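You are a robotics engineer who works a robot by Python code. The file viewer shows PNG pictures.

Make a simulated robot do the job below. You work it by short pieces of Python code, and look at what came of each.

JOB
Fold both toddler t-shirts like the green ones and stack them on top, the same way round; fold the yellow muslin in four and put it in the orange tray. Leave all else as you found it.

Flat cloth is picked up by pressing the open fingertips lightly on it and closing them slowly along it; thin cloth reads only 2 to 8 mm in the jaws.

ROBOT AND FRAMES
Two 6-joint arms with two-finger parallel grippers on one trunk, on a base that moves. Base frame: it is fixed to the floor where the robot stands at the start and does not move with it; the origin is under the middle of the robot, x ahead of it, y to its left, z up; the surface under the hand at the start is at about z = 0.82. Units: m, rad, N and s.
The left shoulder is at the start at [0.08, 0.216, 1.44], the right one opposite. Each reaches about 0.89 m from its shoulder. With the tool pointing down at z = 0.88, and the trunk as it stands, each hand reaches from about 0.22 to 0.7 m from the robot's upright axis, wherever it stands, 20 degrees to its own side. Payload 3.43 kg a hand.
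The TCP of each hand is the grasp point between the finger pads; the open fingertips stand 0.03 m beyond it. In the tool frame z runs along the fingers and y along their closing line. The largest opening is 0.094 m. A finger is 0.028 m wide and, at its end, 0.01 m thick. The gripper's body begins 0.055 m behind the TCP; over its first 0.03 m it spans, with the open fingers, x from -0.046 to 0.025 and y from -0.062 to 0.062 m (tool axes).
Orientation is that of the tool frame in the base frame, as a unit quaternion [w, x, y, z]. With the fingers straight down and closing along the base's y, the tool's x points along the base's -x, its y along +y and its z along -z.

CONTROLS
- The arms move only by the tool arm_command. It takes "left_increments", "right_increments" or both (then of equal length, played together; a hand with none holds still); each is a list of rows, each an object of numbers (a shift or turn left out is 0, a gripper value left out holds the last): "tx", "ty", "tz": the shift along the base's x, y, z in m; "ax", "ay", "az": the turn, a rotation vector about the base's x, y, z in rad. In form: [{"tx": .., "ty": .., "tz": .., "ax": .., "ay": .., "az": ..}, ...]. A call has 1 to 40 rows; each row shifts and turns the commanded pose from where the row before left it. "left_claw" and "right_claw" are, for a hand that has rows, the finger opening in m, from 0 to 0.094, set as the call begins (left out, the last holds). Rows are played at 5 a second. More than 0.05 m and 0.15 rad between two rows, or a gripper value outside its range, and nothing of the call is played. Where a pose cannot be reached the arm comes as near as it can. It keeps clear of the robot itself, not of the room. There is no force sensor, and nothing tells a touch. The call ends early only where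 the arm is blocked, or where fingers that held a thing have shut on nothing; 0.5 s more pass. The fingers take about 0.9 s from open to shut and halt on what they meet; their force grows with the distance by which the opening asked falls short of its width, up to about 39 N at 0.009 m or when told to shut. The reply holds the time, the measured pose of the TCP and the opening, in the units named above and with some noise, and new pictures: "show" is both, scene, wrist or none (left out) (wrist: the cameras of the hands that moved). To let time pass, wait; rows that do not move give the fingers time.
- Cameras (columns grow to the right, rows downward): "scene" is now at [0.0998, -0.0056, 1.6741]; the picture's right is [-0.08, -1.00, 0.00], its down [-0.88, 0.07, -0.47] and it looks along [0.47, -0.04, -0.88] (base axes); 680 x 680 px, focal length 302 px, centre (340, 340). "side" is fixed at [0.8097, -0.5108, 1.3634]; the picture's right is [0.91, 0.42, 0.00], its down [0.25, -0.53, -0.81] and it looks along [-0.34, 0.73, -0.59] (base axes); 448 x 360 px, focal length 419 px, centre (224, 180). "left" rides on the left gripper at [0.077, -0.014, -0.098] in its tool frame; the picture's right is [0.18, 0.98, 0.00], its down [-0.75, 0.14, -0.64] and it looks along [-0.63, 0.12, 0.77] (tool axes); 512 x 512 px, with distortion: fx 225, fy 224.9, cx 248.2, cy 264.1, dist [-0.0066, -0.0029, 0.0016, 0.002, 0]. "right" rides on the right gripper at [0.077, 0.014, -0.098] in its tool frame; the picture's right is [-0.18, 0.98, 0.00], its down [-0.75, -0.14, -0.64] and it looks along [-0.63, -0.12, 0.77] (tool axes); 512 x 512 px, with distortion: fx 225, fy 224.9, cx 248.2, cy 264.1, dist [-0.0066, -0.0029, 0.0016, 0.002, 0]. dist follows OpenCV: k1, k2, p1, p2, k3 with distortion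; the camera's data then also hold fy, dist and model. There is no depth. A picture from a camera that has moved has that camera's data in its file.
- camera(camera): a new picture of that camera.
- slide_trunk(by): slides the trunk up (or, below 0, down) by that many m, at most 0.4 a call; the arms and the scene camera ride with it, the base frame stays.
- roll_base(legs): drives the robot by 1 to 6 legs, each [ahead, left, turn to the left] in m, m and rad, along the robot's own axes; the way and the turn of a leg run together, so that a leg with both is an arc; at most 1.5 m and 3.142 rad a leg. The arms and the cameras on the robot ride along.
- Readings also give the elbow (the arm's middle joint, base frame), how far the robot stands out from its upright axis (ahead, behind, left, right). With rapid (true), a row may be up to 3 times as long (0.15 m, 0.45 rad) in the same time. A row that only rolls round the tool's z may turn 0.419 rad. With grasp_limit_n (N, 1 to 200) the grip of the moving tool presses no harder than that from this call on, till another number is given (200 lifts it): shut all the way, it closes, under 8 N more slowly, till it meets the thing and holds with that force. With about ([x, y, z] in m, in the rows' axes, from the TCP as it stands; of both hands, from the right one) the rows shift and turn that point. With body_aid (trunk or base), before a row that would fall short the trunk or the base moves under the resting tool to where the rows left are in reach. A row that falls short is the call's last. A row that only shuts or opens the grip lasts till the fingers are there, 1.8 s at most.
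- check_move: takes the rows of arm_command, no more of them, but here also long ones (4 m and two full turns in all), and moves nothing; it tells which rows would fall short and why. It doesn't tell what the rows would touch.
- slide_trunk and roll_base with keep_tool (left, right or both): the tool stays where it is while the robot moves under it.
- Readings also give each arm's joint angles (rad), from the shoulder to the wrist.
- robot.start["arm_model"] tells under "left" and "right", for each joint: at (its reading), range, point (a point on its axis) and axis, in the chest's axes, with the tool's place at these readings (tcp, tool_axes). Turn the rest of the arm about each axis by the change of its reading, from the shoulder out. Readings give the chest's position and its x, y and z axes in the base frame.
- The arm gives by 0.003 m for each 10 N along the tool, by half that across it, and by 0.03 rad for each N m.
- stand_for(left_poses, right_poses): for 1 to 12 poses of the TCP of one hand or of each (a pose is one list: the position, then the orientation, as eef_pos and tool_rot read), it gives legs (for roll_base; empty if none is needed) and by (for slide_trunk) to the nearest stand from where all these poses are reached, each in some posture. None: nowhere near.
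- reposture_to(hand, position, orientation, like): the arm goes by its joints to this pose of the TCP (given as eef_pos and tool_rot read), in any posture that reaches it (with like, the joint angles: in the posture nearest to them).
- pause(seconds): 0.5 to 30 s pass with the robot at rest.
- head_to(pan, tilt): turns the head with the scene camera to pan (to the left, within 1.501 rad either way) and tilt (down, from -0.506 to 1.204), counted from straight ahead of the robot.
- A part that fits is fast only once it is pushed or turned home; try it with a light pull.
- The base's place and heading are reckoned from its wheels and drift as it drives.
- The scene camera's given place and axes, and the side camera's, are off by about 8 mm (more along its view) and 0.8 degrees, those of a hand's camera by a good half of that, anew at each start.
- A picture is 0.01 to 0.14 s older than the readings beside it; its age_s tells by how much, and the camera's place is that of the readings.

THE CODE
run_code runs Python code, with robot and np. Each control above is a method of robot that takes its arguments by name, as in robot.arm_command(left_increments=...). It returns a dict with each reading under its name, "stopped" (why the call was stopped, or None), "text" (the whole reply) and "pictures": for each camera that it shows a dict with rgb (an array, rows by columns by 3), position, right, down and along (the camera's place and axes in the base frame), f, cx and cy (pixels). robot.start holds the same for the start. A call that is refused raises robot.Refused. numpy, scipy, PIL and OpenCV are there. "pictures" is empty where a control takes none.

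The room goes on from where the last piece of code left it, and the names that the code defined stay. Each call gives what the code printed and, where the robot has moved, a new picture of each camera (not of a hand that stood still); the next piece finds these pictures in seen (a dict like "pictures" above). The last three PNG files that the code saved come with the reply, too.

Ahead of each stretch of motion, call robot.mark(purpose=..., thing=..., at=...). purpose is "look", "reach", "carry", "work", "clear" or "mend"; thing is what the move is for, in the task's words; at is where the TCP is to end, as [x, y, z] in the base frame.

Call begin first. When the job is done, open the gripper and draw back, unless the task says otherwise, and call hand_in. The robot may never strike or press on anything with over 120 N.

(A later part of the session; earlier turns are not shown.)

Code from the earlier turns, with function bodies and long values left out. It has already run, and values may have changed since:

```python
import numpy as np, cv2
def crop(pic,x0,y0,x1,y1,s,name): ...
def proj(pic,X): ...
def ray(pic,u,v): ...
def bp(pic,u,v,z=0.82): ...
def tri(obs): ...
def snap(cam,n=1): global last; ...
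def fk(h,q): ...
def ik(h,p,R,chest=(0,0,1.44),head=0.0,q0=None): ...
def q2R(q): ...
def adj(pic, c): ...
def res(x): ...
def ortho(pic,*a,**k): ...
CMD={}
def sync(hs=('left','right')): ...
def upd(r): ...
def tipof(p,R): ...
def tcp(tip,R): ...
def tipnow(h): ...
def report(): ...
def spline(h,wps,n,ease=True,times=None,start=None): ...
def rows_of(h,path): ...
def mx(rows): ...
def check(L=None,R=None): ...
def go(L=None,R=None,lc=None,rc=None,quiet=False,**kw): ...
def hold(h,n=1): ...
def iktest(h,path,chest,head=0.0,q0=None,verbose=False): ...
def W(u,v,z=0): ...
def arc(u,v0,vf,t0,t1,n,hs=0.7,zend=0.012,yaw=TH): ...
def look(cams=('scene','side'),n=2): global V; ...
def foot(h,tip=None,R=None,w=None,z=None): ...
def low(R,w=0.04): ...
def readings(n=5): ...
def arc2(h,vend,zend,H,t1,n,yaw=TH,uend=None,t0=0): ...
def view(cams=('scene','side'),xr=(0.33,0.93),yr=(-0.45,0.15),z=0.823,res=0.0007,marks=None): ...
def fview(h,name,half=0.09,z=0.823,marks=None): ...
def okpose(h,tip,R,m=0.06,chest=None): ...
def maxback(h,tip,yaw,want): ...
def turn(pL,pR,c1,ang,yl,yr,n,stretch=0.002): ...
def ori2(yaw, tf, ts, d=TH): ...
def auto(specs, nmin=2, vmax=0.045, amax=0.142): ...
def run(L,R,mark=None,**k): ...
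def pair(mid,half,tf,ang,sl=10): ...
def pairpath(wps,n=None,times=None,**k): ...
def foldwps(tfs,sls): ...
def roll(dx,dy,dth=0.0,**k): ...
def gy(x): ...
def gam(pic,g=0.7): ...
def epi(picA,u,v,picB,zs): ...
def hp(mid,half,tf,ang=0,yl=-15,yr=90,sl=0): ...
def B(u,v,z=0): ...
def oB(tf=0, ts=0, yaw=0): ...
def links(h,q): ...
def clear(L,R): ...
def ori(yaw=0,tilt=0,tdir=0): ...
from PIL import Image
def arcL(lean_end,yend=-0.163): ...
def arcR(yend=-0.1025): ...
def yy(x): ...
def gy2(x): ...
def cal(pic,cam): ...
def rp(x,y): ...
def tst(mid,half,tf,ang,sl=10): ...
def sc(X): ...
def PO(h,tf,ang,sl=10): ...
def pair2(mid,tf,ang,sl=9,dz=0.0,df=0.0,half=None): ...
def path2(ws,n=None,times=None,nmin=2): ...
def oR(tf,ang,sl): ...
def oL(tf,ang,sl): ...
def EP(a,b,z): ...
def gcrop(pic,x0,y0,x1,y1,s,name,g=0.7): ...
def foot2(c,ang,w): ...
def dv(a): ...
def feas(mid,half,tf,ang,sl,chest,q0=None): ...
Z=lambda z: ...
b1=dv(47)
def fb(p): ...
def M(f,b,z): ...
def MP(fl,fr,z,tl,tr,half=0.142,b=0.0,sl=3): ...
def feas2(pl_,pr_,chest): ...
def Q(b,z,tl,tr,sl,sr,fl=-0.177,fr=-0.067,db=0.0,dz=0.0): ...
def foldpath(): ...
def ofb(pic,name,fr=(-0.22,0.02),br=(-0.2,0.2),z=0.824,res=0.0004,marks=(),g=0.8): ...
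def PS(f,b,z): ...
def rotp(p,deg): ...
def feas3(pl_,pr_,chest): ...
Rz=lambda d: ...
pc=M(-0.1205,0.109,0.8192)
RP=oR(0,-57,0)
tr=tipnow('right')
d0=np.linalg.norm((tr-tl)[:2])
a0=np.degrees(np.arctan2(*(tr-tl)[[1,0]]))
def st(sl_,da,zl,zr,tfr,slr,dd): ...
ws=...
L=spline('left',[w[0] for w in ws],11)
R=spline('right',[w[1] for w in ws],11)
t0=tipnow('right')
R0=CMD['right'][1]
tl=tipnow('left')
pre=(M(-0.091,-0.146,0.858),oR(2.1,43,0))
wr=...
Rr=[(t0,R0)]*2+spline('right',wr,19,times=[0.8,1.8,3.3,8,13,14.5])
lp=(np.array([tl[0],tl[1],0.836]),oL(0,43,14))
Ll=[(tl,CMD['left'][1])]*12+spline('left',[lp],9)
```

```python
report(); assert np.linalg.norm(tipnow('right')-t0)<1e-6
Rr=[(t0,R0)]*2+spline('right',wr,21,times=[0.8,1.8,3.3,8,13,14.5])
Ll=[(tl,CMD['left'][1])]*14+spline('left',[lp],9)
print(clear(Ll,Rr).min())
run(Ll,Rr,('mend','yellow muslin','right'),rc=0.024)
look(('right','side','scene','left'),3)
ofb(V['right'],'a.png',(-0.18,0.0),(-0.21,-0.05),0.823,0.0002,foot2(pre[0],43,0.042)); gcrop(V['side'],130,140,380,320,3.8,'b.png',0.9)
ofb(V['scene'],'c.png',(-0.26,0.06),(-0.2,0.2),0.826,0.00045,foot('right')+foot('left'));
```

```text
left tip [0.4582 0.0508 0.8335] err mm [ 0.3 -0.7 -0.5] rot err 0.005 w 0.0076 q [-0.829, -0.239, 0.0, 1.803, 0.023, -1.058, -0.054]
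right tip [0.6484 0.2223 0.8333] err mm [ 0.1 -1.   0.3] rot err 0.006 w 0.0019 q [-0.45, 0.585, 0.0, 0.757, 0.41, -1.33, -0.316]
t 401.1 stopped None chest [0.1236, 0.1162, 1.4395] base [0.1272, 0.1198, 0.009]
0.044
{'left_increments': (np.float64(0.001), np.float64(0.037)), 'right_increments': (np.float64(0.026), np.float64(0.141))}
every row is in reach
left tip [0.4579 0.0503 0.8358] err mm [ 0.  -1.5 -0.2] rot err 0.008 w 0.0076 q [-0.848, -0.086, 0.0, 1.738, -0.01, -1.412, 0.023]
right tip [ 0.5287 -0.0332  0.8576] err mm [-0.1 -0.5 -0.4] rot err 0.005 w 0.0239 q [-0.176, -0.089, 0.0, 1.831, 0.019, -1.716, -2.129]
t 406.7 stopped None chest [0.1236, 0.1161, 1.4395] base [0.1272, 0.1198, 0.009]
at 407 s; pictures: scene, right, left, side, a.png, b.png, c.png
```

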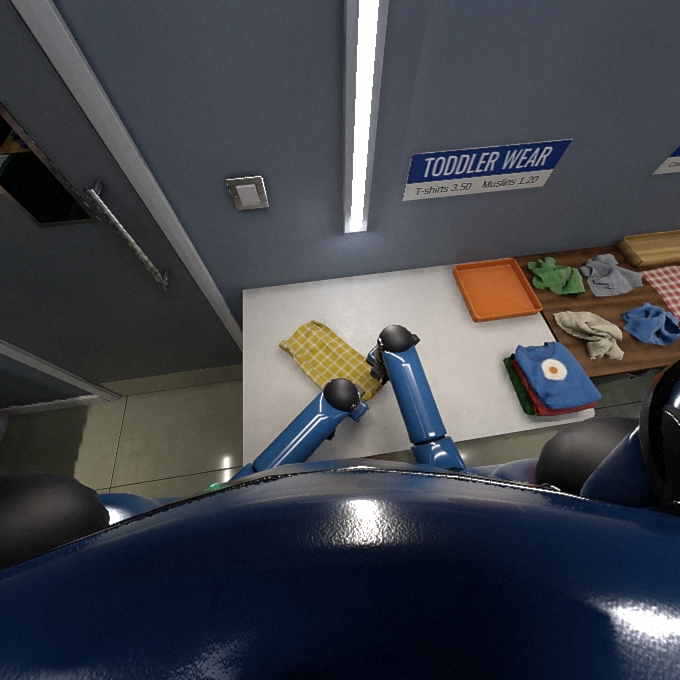

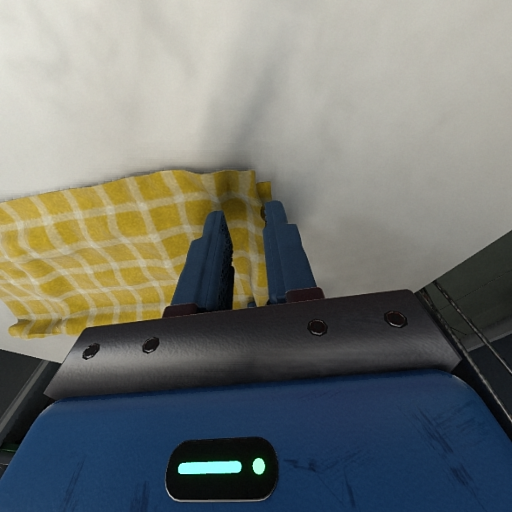

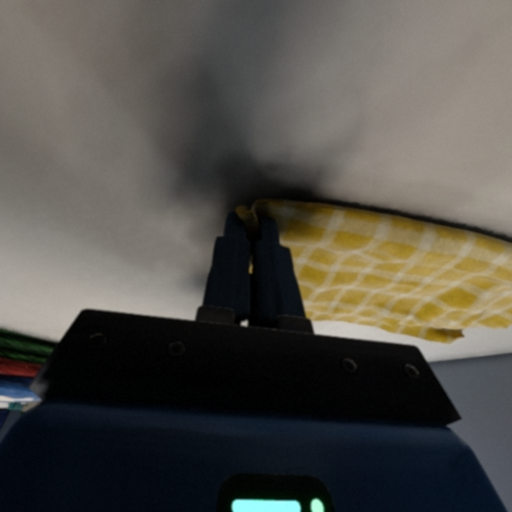

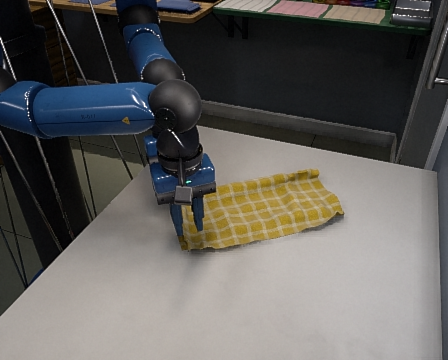

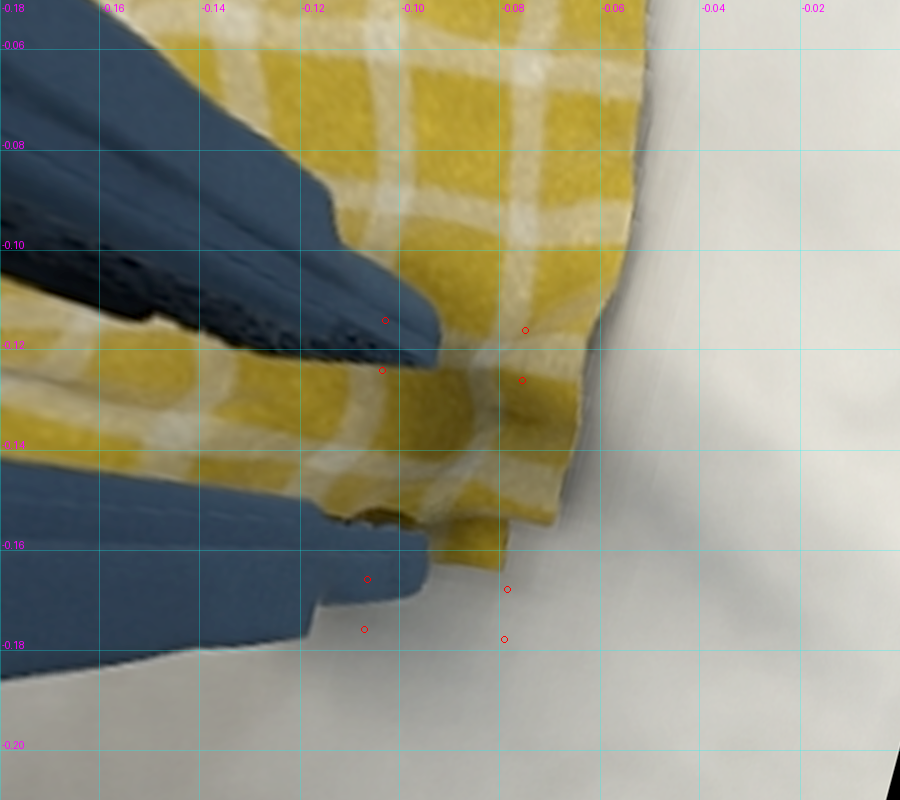

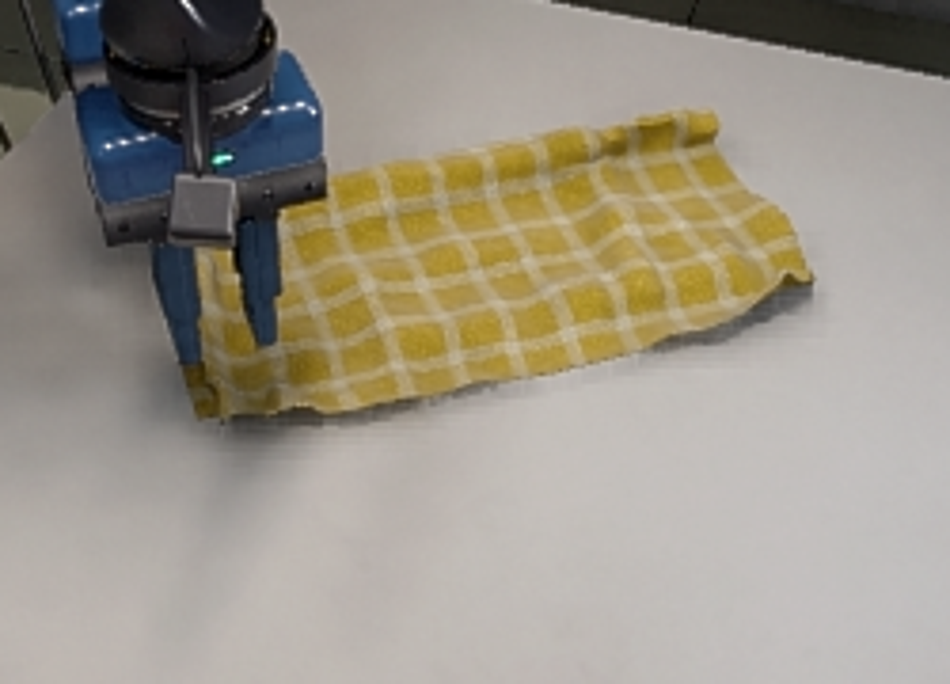

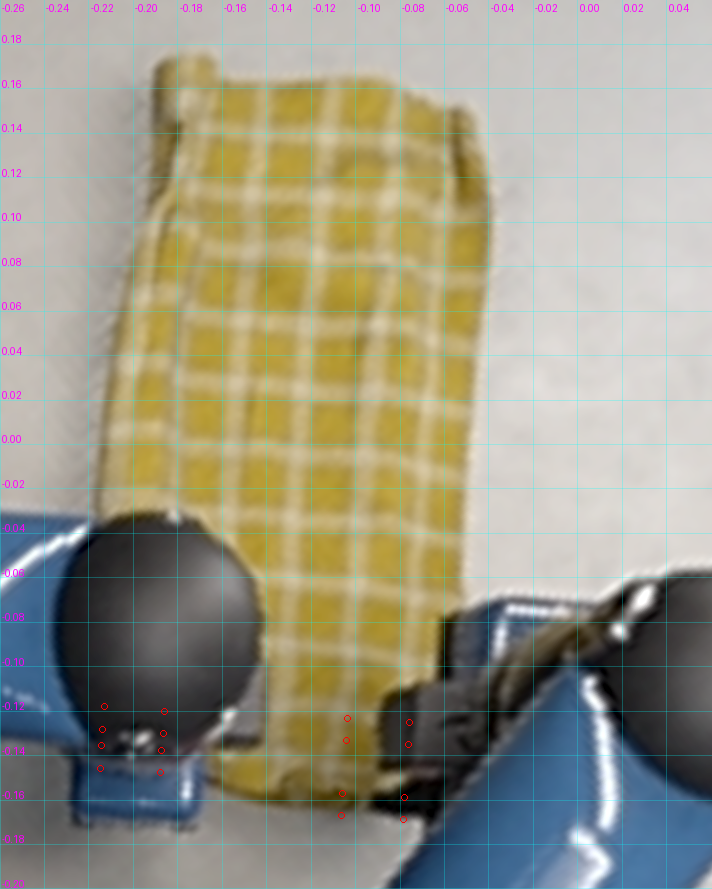

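```python
pc=M(-0.0955,-0.1455,0.8178); RP=oR(2.1,43,0)
Rr=spline('right',[(pc+Z(0.018),RP),(pc+Z(0.006),RP),(pc,RP)],7,times=[2,3,4])
print(clear(None,Rr).min())
run(None,Rr,('reach','yellow muslin','right'),rc=0.043)
look(('right',),4); gcrop(V['right'],150,140,330,290,5,'c.png',0.7)
p1=pc+0.008*dv(43)
run(None,spline('right',[(p1,oR(2.9,43,0))],2),('reach','yellow muslin','right'),rc=0.027)
look(('right','side'),4)
gcrop(V['right'],150,140,330,290,5,'a.png',0.7); gcrop(V['side'],160,205,240,265,12,'b.png',0.7)
```

```text
0.049
{'right_increments': (np.float64(0.009), np.float64(0.0))}
every row is in reach
left tip [0.4574 0.0503 0.836 ] err mm [-0.5 -1.4 -0. ] rot err 0.006 w 0.0076 q [-0.848, -0.087, 0.0, 1.738, -0.01, -1.41, 0.023]
right tip [ 0.5258 -0.03    0.8206] err mm [-0.  -0.6  2.8] rot err 0.006 w 0.0429 q [-0.19, -0.094, 0.0, 1.717, 0.017, -1.599, -2.119]
t 408.4 stopped None chest [0.1226, 0.1162, 1.4396] base [0.1272, 0.1198, 0.009]
{'right_increments': (np.float64(0.004), np.float64(0.007))}
every row is in reach
left tip [0.4572 0.0504 0.836 ] err mm [-0.7 -1.3 -0. ] rot err 0.006 w 0.0076 q [-0.848, -0.087, 0.0, 1.738, -0.01, -1.41, 0.023]
right tip [ 0.531  -0.0248  0.8207] err mm [-0.6 -0.7  2.9] rot err 0.01 w 0.027 q [-0.199, -0.084, 0.0, 1.709, 0.021, -1.588, -2.117]
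t 409.5 stopped None chest [0.1227, 0.1161, 1.4394] base [0.1273, 0.1198, 0.009]
at 410 s; pictures: scene, right, side, c.png, a.png, b.png
```

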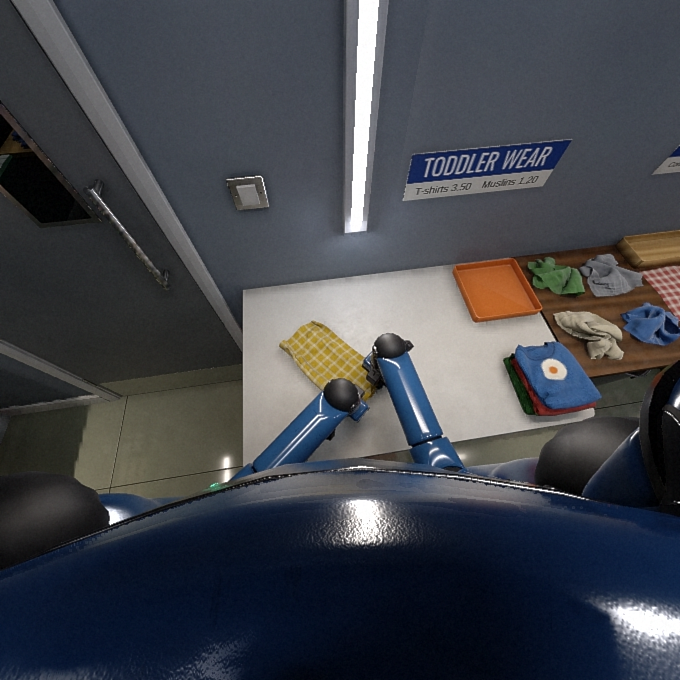

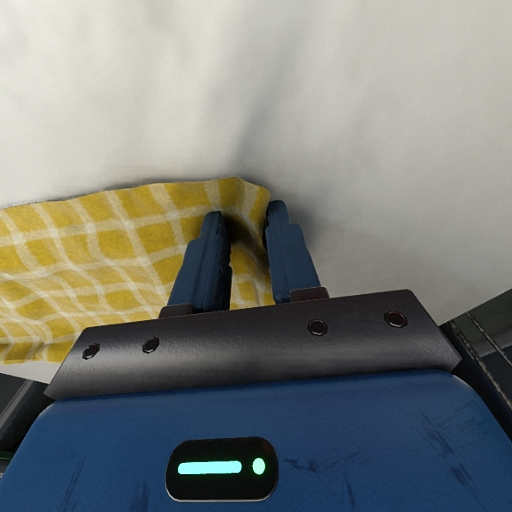

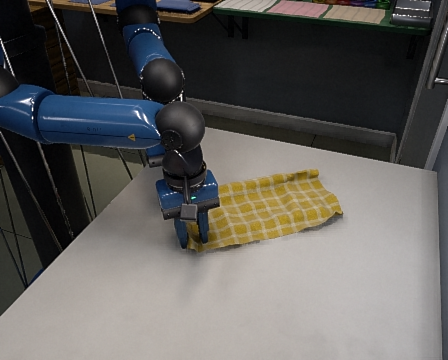

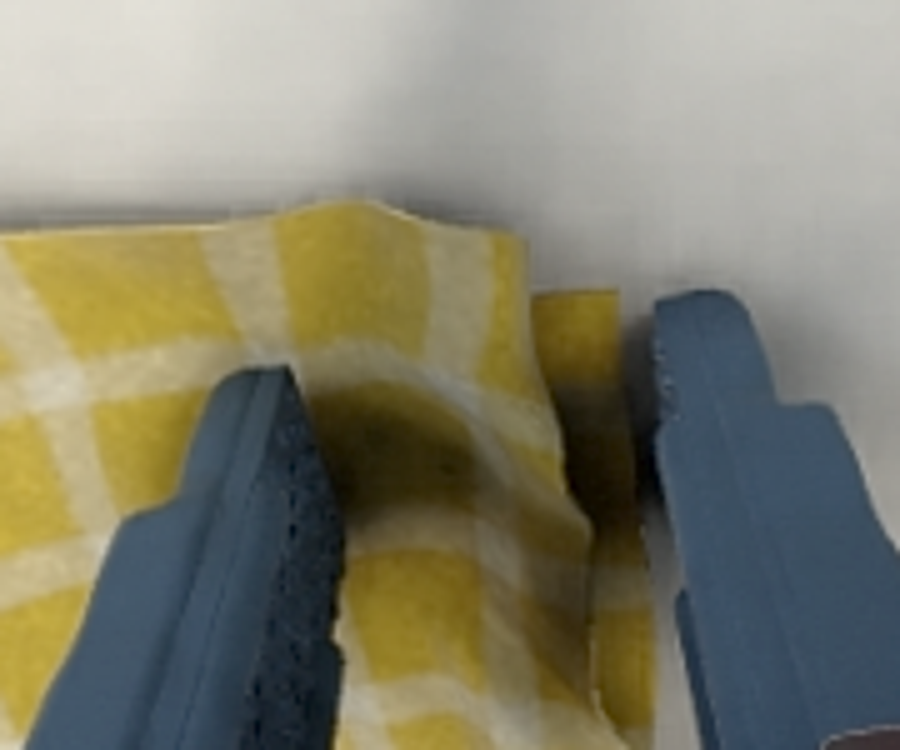

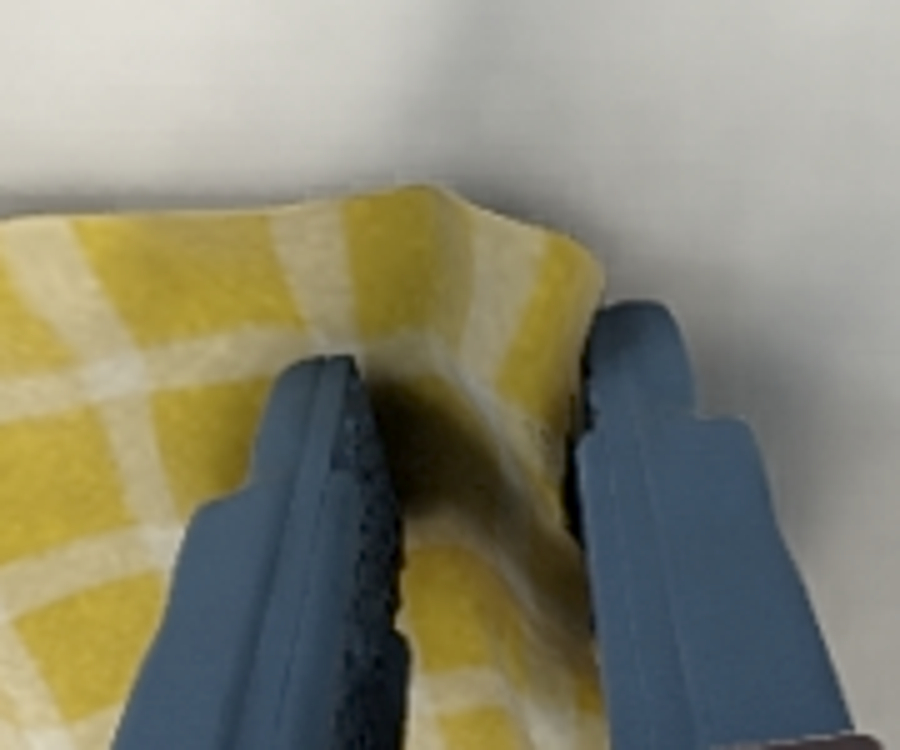

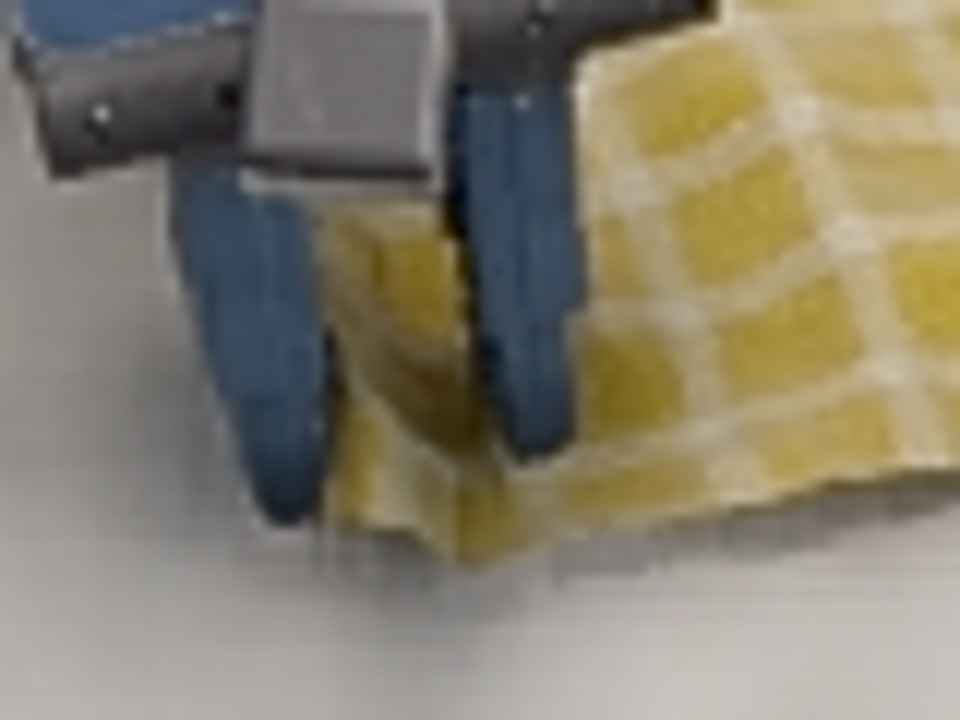

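```python
p2=p1+0.0065*dv(43)
run(None,spline('right',[(p2,oR(3.7,43,0))],2),('reach','yellow muslin','right'),rc=0.014)
look(('right',),4); gcrop(V['right'],150,140,330,290,5,'c.png',0.7)
p3=p2+0.004*dv(43)+Z(0.001)
run(None,spline('right',[(p3,oR(4.0,43,0))],4),('reach','yellow muslin','right'),rc=0.0)
look(('right','side'),4)
gcrop(V['right'],150,140,330,290,5,'a.png',0.7); gcrop(V['side'],160,205,240,265,12,'b.png',0.7)
```

```text
{'right_increments': (np.float64(0.003), np.float64(0.007))}
every row is in reach
left tip [0.457  0.0503 0.8361] err mm [-0.9 -1.4  0.1] rot err 0.006 w 0.0076 q [-0.848, -0.087, 0.0, 1.738, -0.01, -1.41, 0.023]
right tip [ 0.5355 -0.0209  0.8207] err mm [-0.9 -1.5  2.9] rot err 0.004 w 0.0133 q [-0.201, -0.079, 0.0, 1.702, 0.031, -1.571, -2.112]
t 410.3 stopped None chest [0.1223, 0.1162, 1.4395] base [0.1272, 0.1198, 0.009]
{'right_increments': (np.float64(0.001), np.float64(0.002))}
every row is in reach
left tip [0.4572 0.0502 0.8361] err mm [-0.7 -1.5  0.1] rot err 0.006 w 0.0076 q [-0.848, -0.087, 0.0, 1.738, -0.01, -1.41, 0.023]
right tip [ 0.5396 -0.0177  0.821 ] err mm [ 0.1 -0.9  2.2] rot err 0.006 w 0.0023 q [-0.208, -0.072, 0.0, 1.696, 0.03, -1.562, -2.105]
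t 411.5 stopped None chest [0.1226, 0.1161, 1.4395] base [0.1272, 0.1198, 0.009]
at 412 s; pictures: scene, right, side, c.png, a.png, b.png
```

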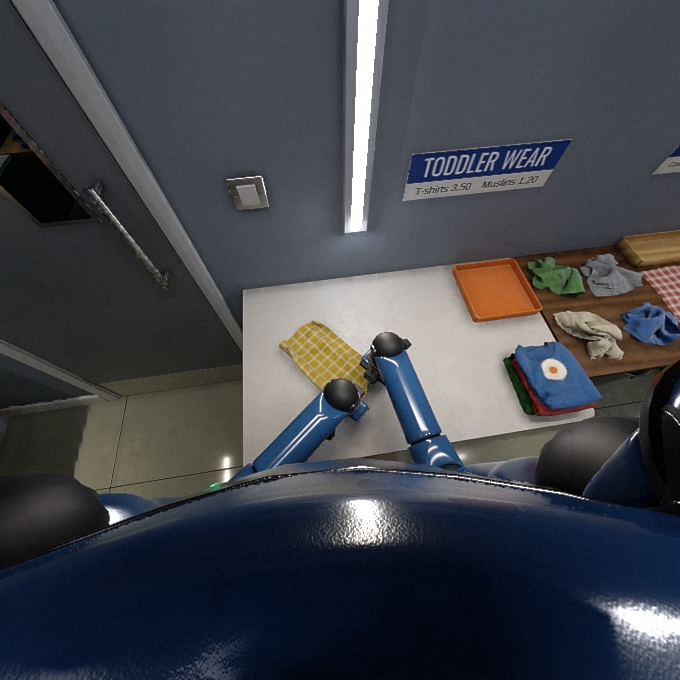

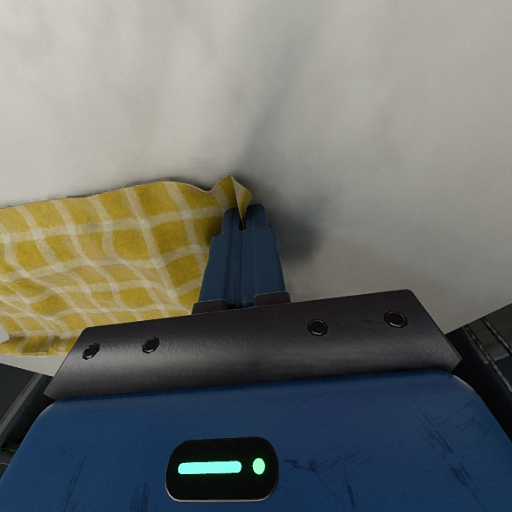

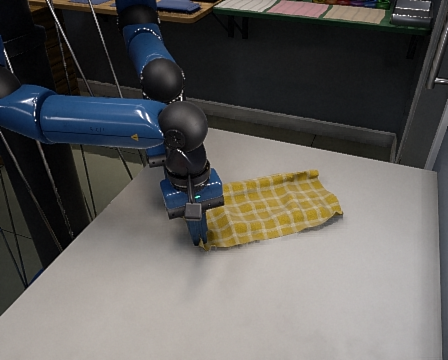

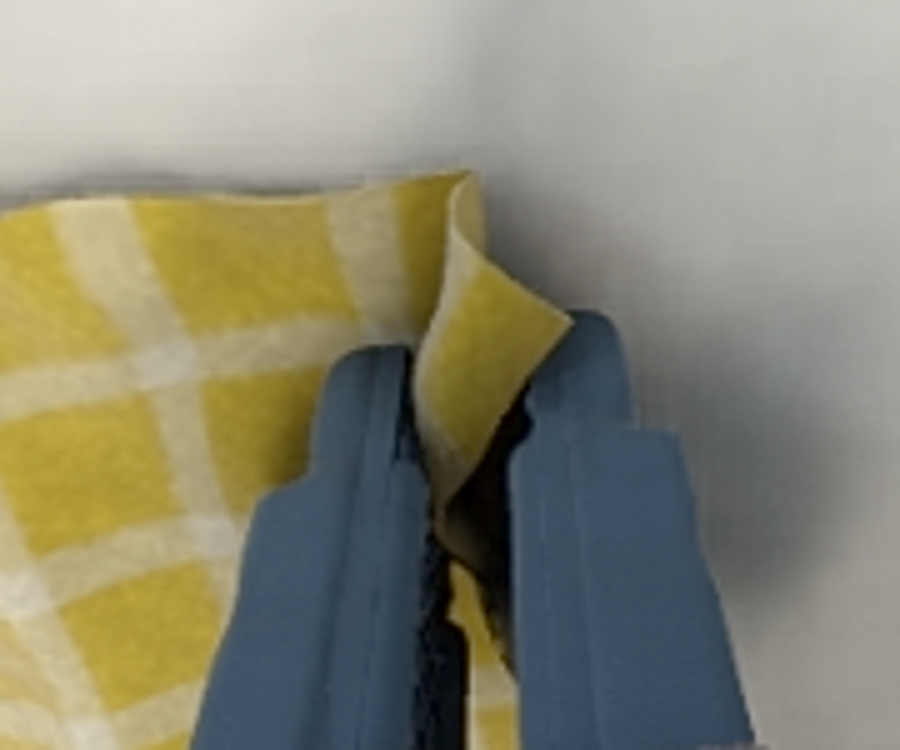

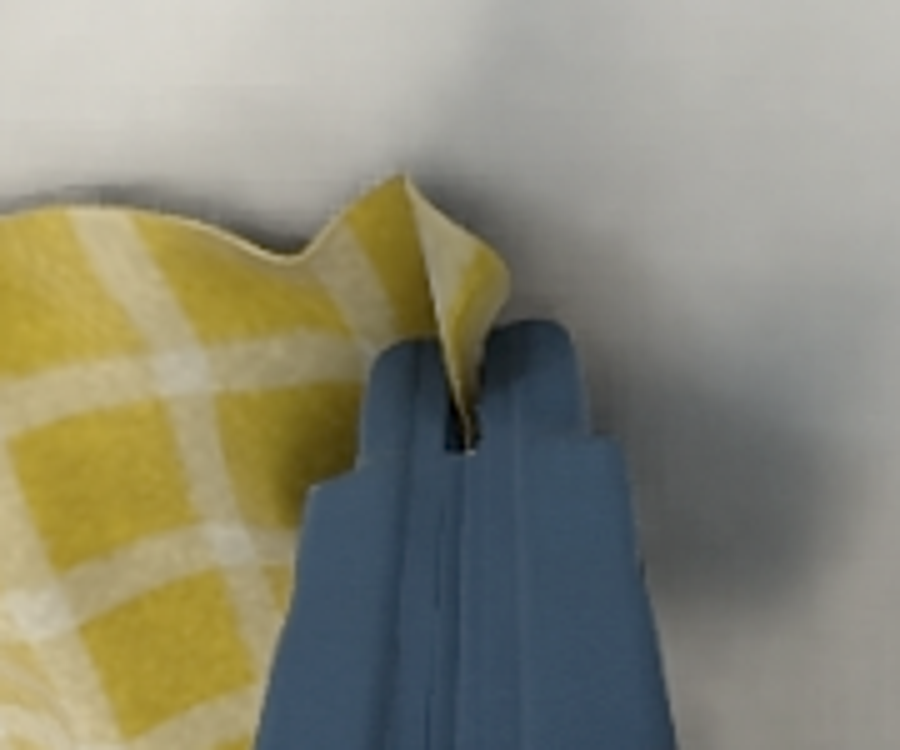

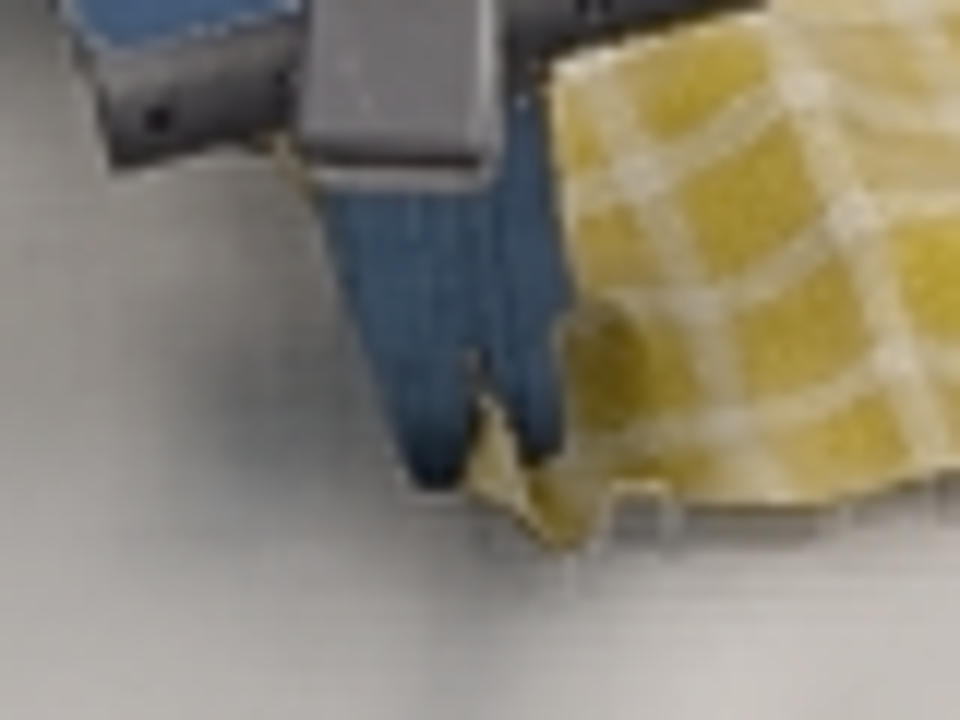

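```python
tl=tipnow('left'); tr=tipnow('right')
L=spline('left',[(np.array([tl[0],tl[1],0.85])+0.006*dv(43),oL(2,43,10))],4); R=spline('right',[(np.array([tr[0],tr[1],0.85])+0.001*dv(43),oR(4,43,2))],4)
print(clear(L,R))
run(L,R,('work','yellow muslin'))
look(('right','side'),4)
gcrop(V['right'],130,130,370,320,4,'a.png',0.7); gcrop(V['side'],150,190,250,265,10,'b.png',0.7)
```

```text
[0.043 0.04  0.037 0.035]
{'left_increments': (np.float64(0.005), np.float64(0.023)), 'right_increments': (np.float64(0.009), np.float64(0.01))}
every row is in reach
left tip [0.4619 0.0545 0.8495] err mm [-0.4 -1.  -0.5] rot err 0.005 w 0.0076 q [-0.85, -0.049, 0.0, 1.751, -0.038, -1.524, 0.017]
right tip [ 0.54   -0.0157  0.8498] err mm [-0.3  0.3 -0.2] rot err 0.003 w 0.0023 q [-0.19, -0.063, 0.0, 1.775, 0.066, -1.669, -2.117]
t 413.2 stopped None chest [0.1235, 0.1159, 1.4395] base [0.1272, 0.1198, 0.009]
at 413 s; pictures: scene, right, left, side, a.png, b.png
```

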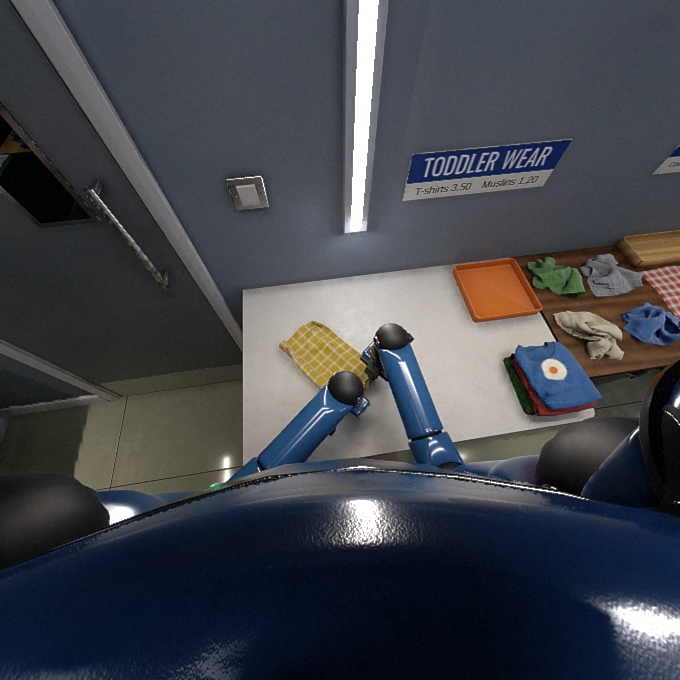

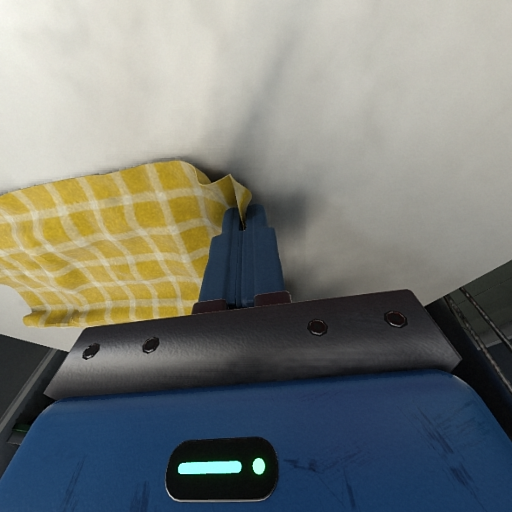

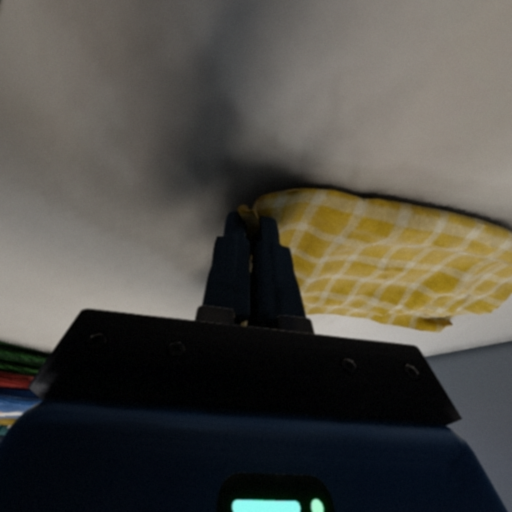

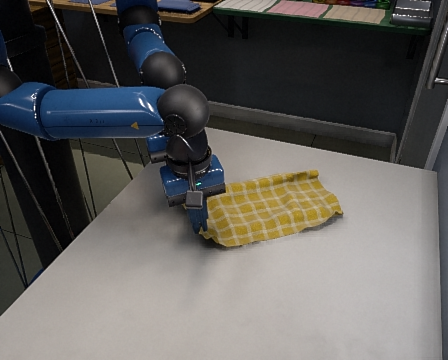

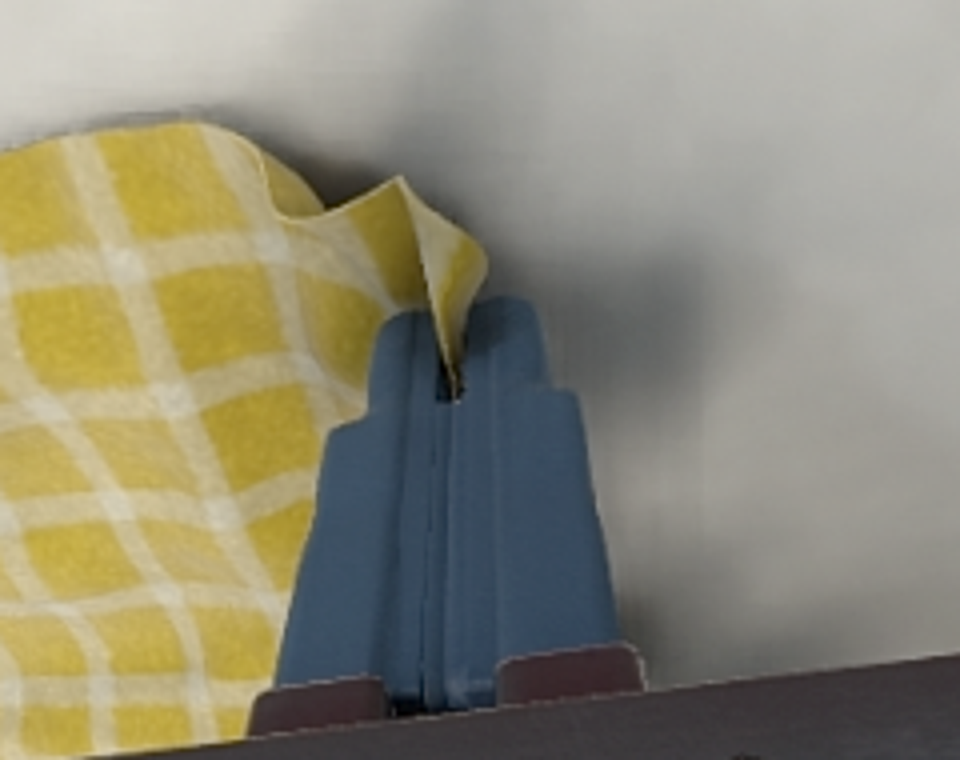

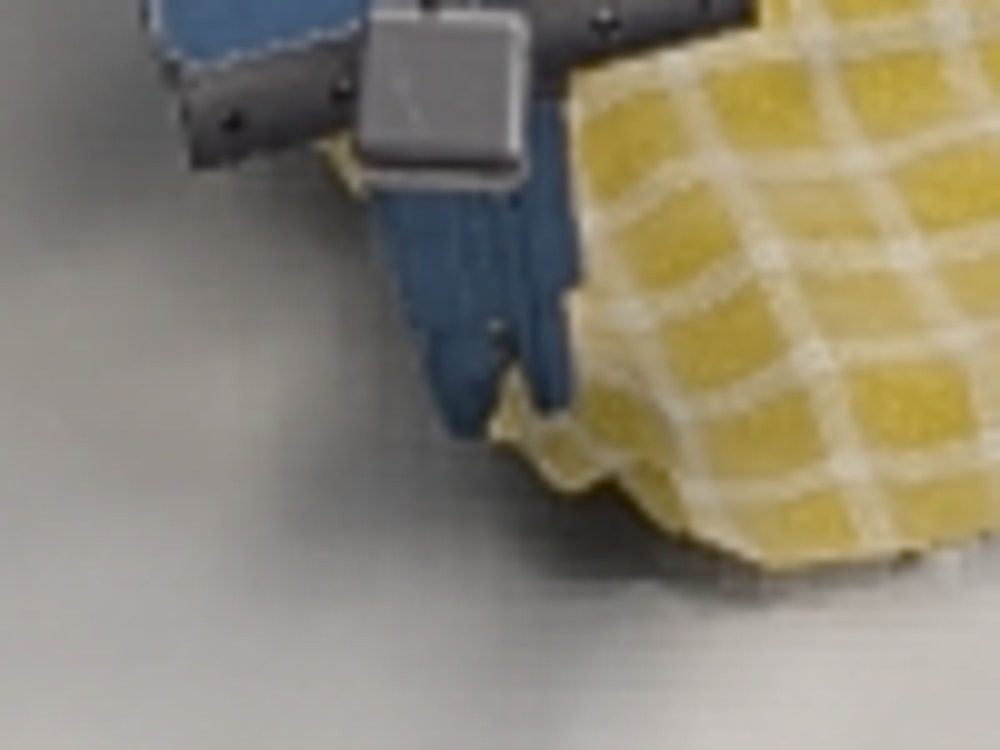

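```python
look(('scene',),3)
tl=tipnow('left'); tr=tipnow('right'); u43=dv(43); far=M(-0.122,0.163,0)
sl0=(tl-far)@u43; sr0=(tr-far)@u43; print(sl0,sr0,(tl-far)@dv(-47),(tr-far)@dv(-47))
bl=tl-sl0*u43; br=tr-sr0*u43; bl[2]=br[2]=0
def F2(s,z,tfl,tfr,sll=8,slr=4,dl=-0.005): return (bl+(s+dl)*u43+Z(z),oL(tfl,43,sll)),(br+s*u43+Z(z),oR(tfr,43,slr))
ws=[F2(-0.268,0.885,3,5,9,3),F2(-0.24,0.917,6,7),F2(-0.203,0.936,8,9),F2(-0.162,0.941,9,10),F2(-0.12,0.934,8,9),F2(-0.078,0.91,5,7),F2(-0.052,0.876,2,5,7,4)]
L=spline('left',[w[0] for w in ws],15); R=spline('right',[w[1] for w in ws],15)
print(clear(L,R))
run(L,R,('work','yellow muslin'))
look(('right','side','scene','left'),3)
gcrop(V['side'],200,120,390,270,5,'b.png',0.8)
ofb(V['scene'],'c.png',(-0.26,0.02),(-0.06,0.22),0.828,0.00035,foot('right')+foot('left'))
Image.fromarray(np.hstack([V['left']['rgb'][60:340,40:400],V['right']['rgb'][60:340,120:480]])).resize((1728,672),Image.BICUBIC).save('a.png')
```

```text
-0.29458398304791117 -0.2863999629509365 -0.057609876153384 0.047955319481947985
[0.036 0.037 0.038 0.038 0.039 0.041 0.043 0.044 0.045 0.046 0.048 0.048
 0.047 0.046 0.046]
{'left_increments': (np.float64(0.026), np.float64(0.026)), 'right_increments': (np.float64(0.025), np.float64(0.02))}
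every row is in reach
left tip [0.6358 0.2163 0.8755] err mm [-0.3 -1.5 -0.6] rot err 0.008 w 0.0076 q [-0.253, 0.18, 0.0, 1.567, 0.031, -1.62, -0.576]
right tip [0.7112 0.1436 0.8763] err mm [-0.4 -0.5  0.3] rot err 0.007 w 0.0023 q [-0.396, 0.583, 0.0, 0.956, 0.099, -1.477, -1.929]
t 416.8 stopped None chest [0.1232, 0.1159, 1.4395] base [0.1272, 0.1198, 0.009]
at 417 s; pictures: scene, right, left, side, b.png, c.png, a.png
```

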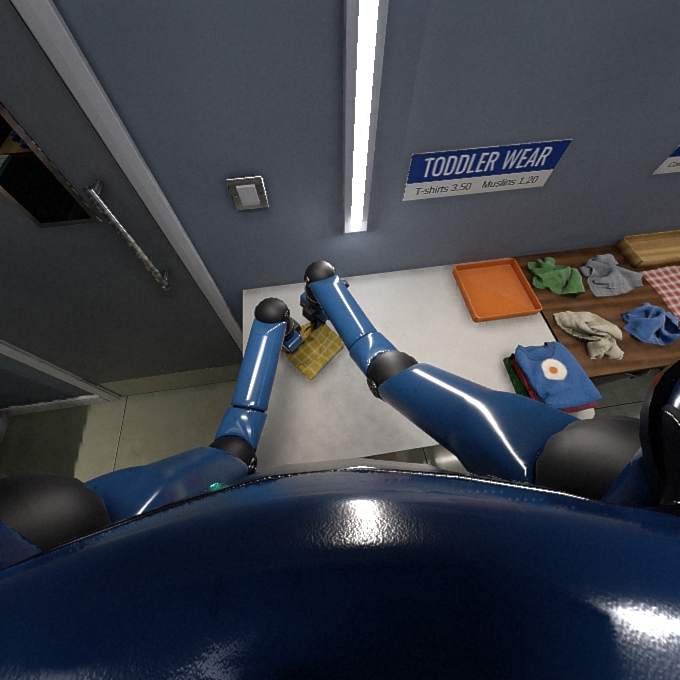

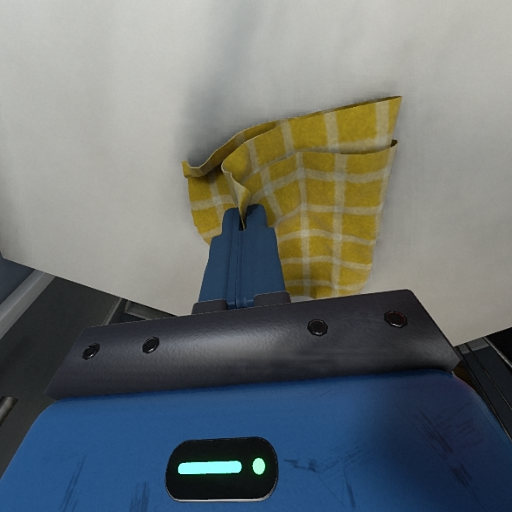

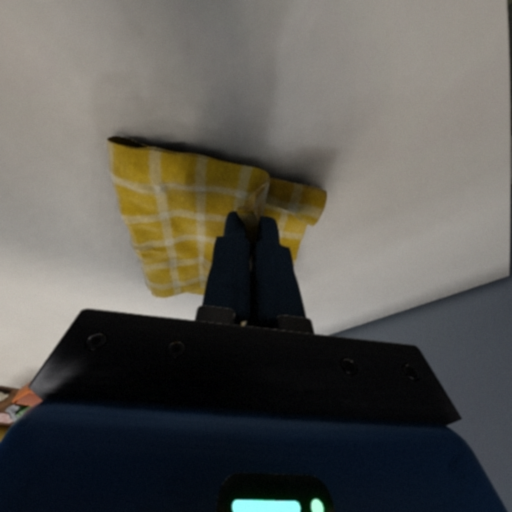

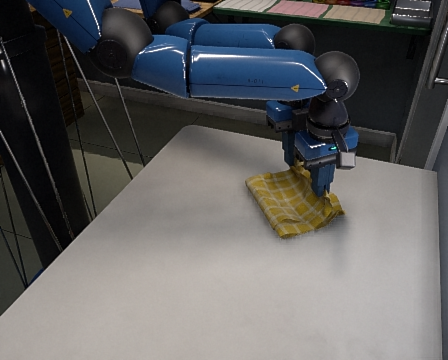

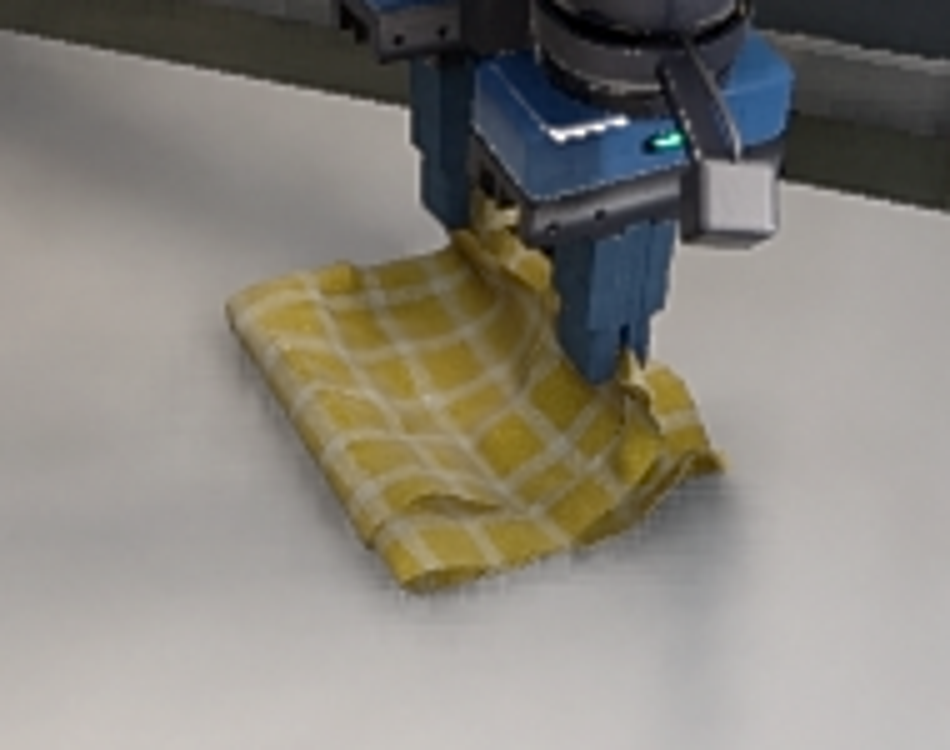

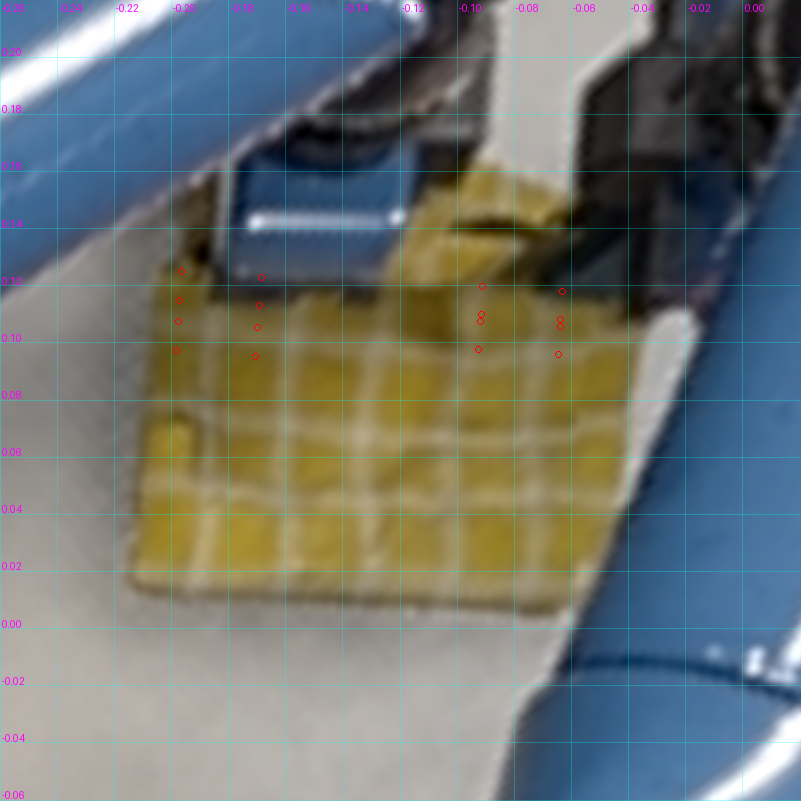

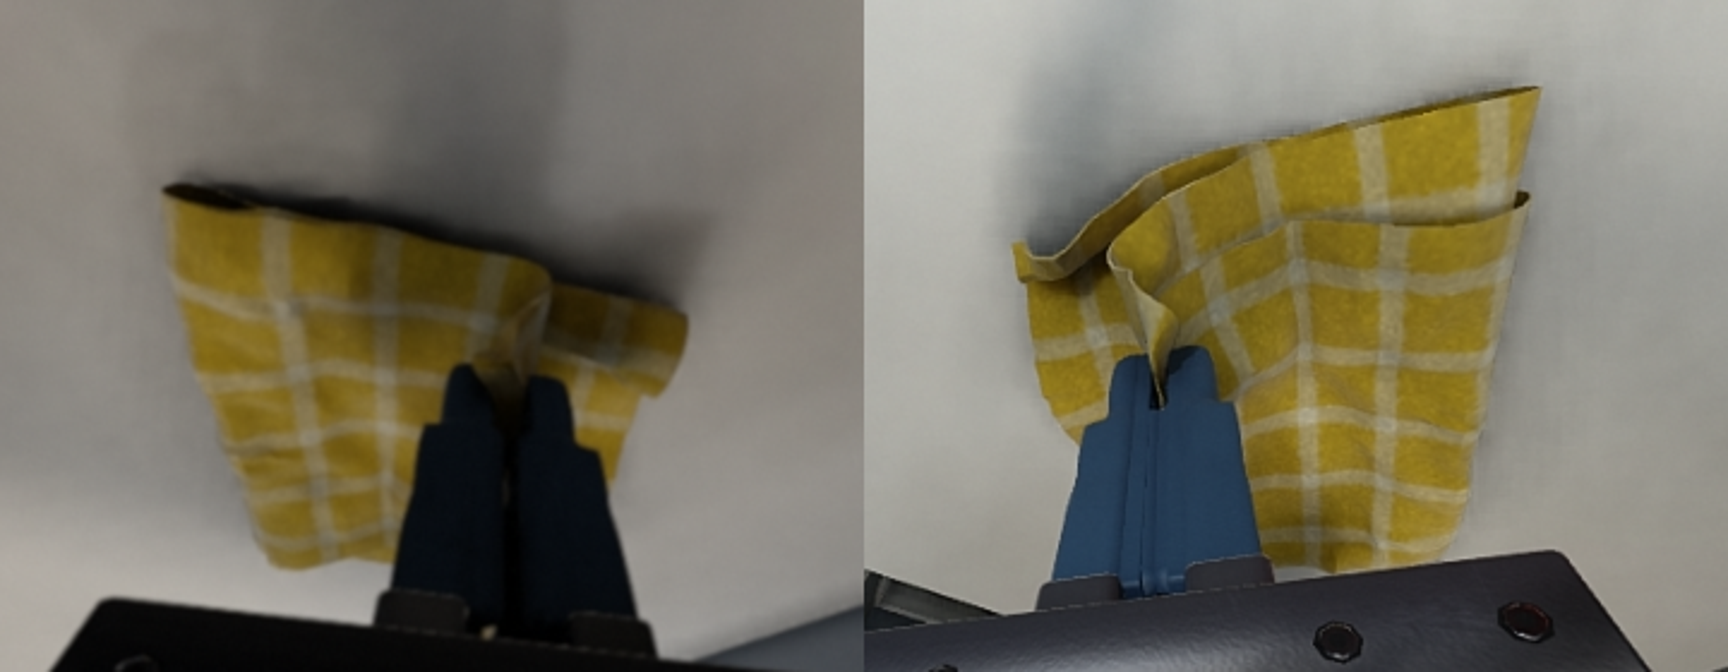

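```python
def F3(s,zl,zr,tfl,tfr,sll=7,slr=4,dl=-0.003): return (bl+(s+dl)*u43+Z(zl),oL(tfl,43,sll)),(br+s*u43+Z(zr),oR(tfr,43,slr))
ws=[F3(-0.042,0.858,0.856,-2,4),F3(-0.036,0.843,0.838,-6,4)]
L=spline('left',[w[0] for w in ws],4); R=spline('right',[w[1] for w in ws],4)
print(clear(L,R))
run(L,R,('work','yellow muslin'))
look(('right','side','scene','left'),3)
gcrop(V['side'],200,120,390,270,5,'b.png',0.8)
Image.fromarray(np.hstack([V['left']['rgb'][60:340,40:400],V['right']['rgb'][60:340,120:480]])).resize((1728,672),Image.BICUBIC).save('a.png')
```

```text
[0.046 0.046 0.046 0.046]
{'left_increments': (np.float64(0.012), np.float64(0.044)), 'right_increments': (np.float64(0.012), np.float64(0.009))}
every row is in reach
left tip [0.6488 0.2291 0.843 ] err mm [-0.5 -0.9 -0. ] rot err 0.006 w 0.0076 q [-0.157, 0.265, 0.0, 1.346, 0.154, -1.574, -0.665]
right tip [0.7236 0.1547 0.8382] err mm [ 0.2 -0.   0.2] rot err 0.003 w 0.0023 q [-0.41, 0.738, 0.0, 0.548, 0.093, -1.243, -1.936]
t 418.3 stopped None chest [0.1234, 0.116, 1.4395] base [0.1272, 0.1198, 0.009]
at 418 s; pictures: scene, right, left, side, b.png, a.png
```

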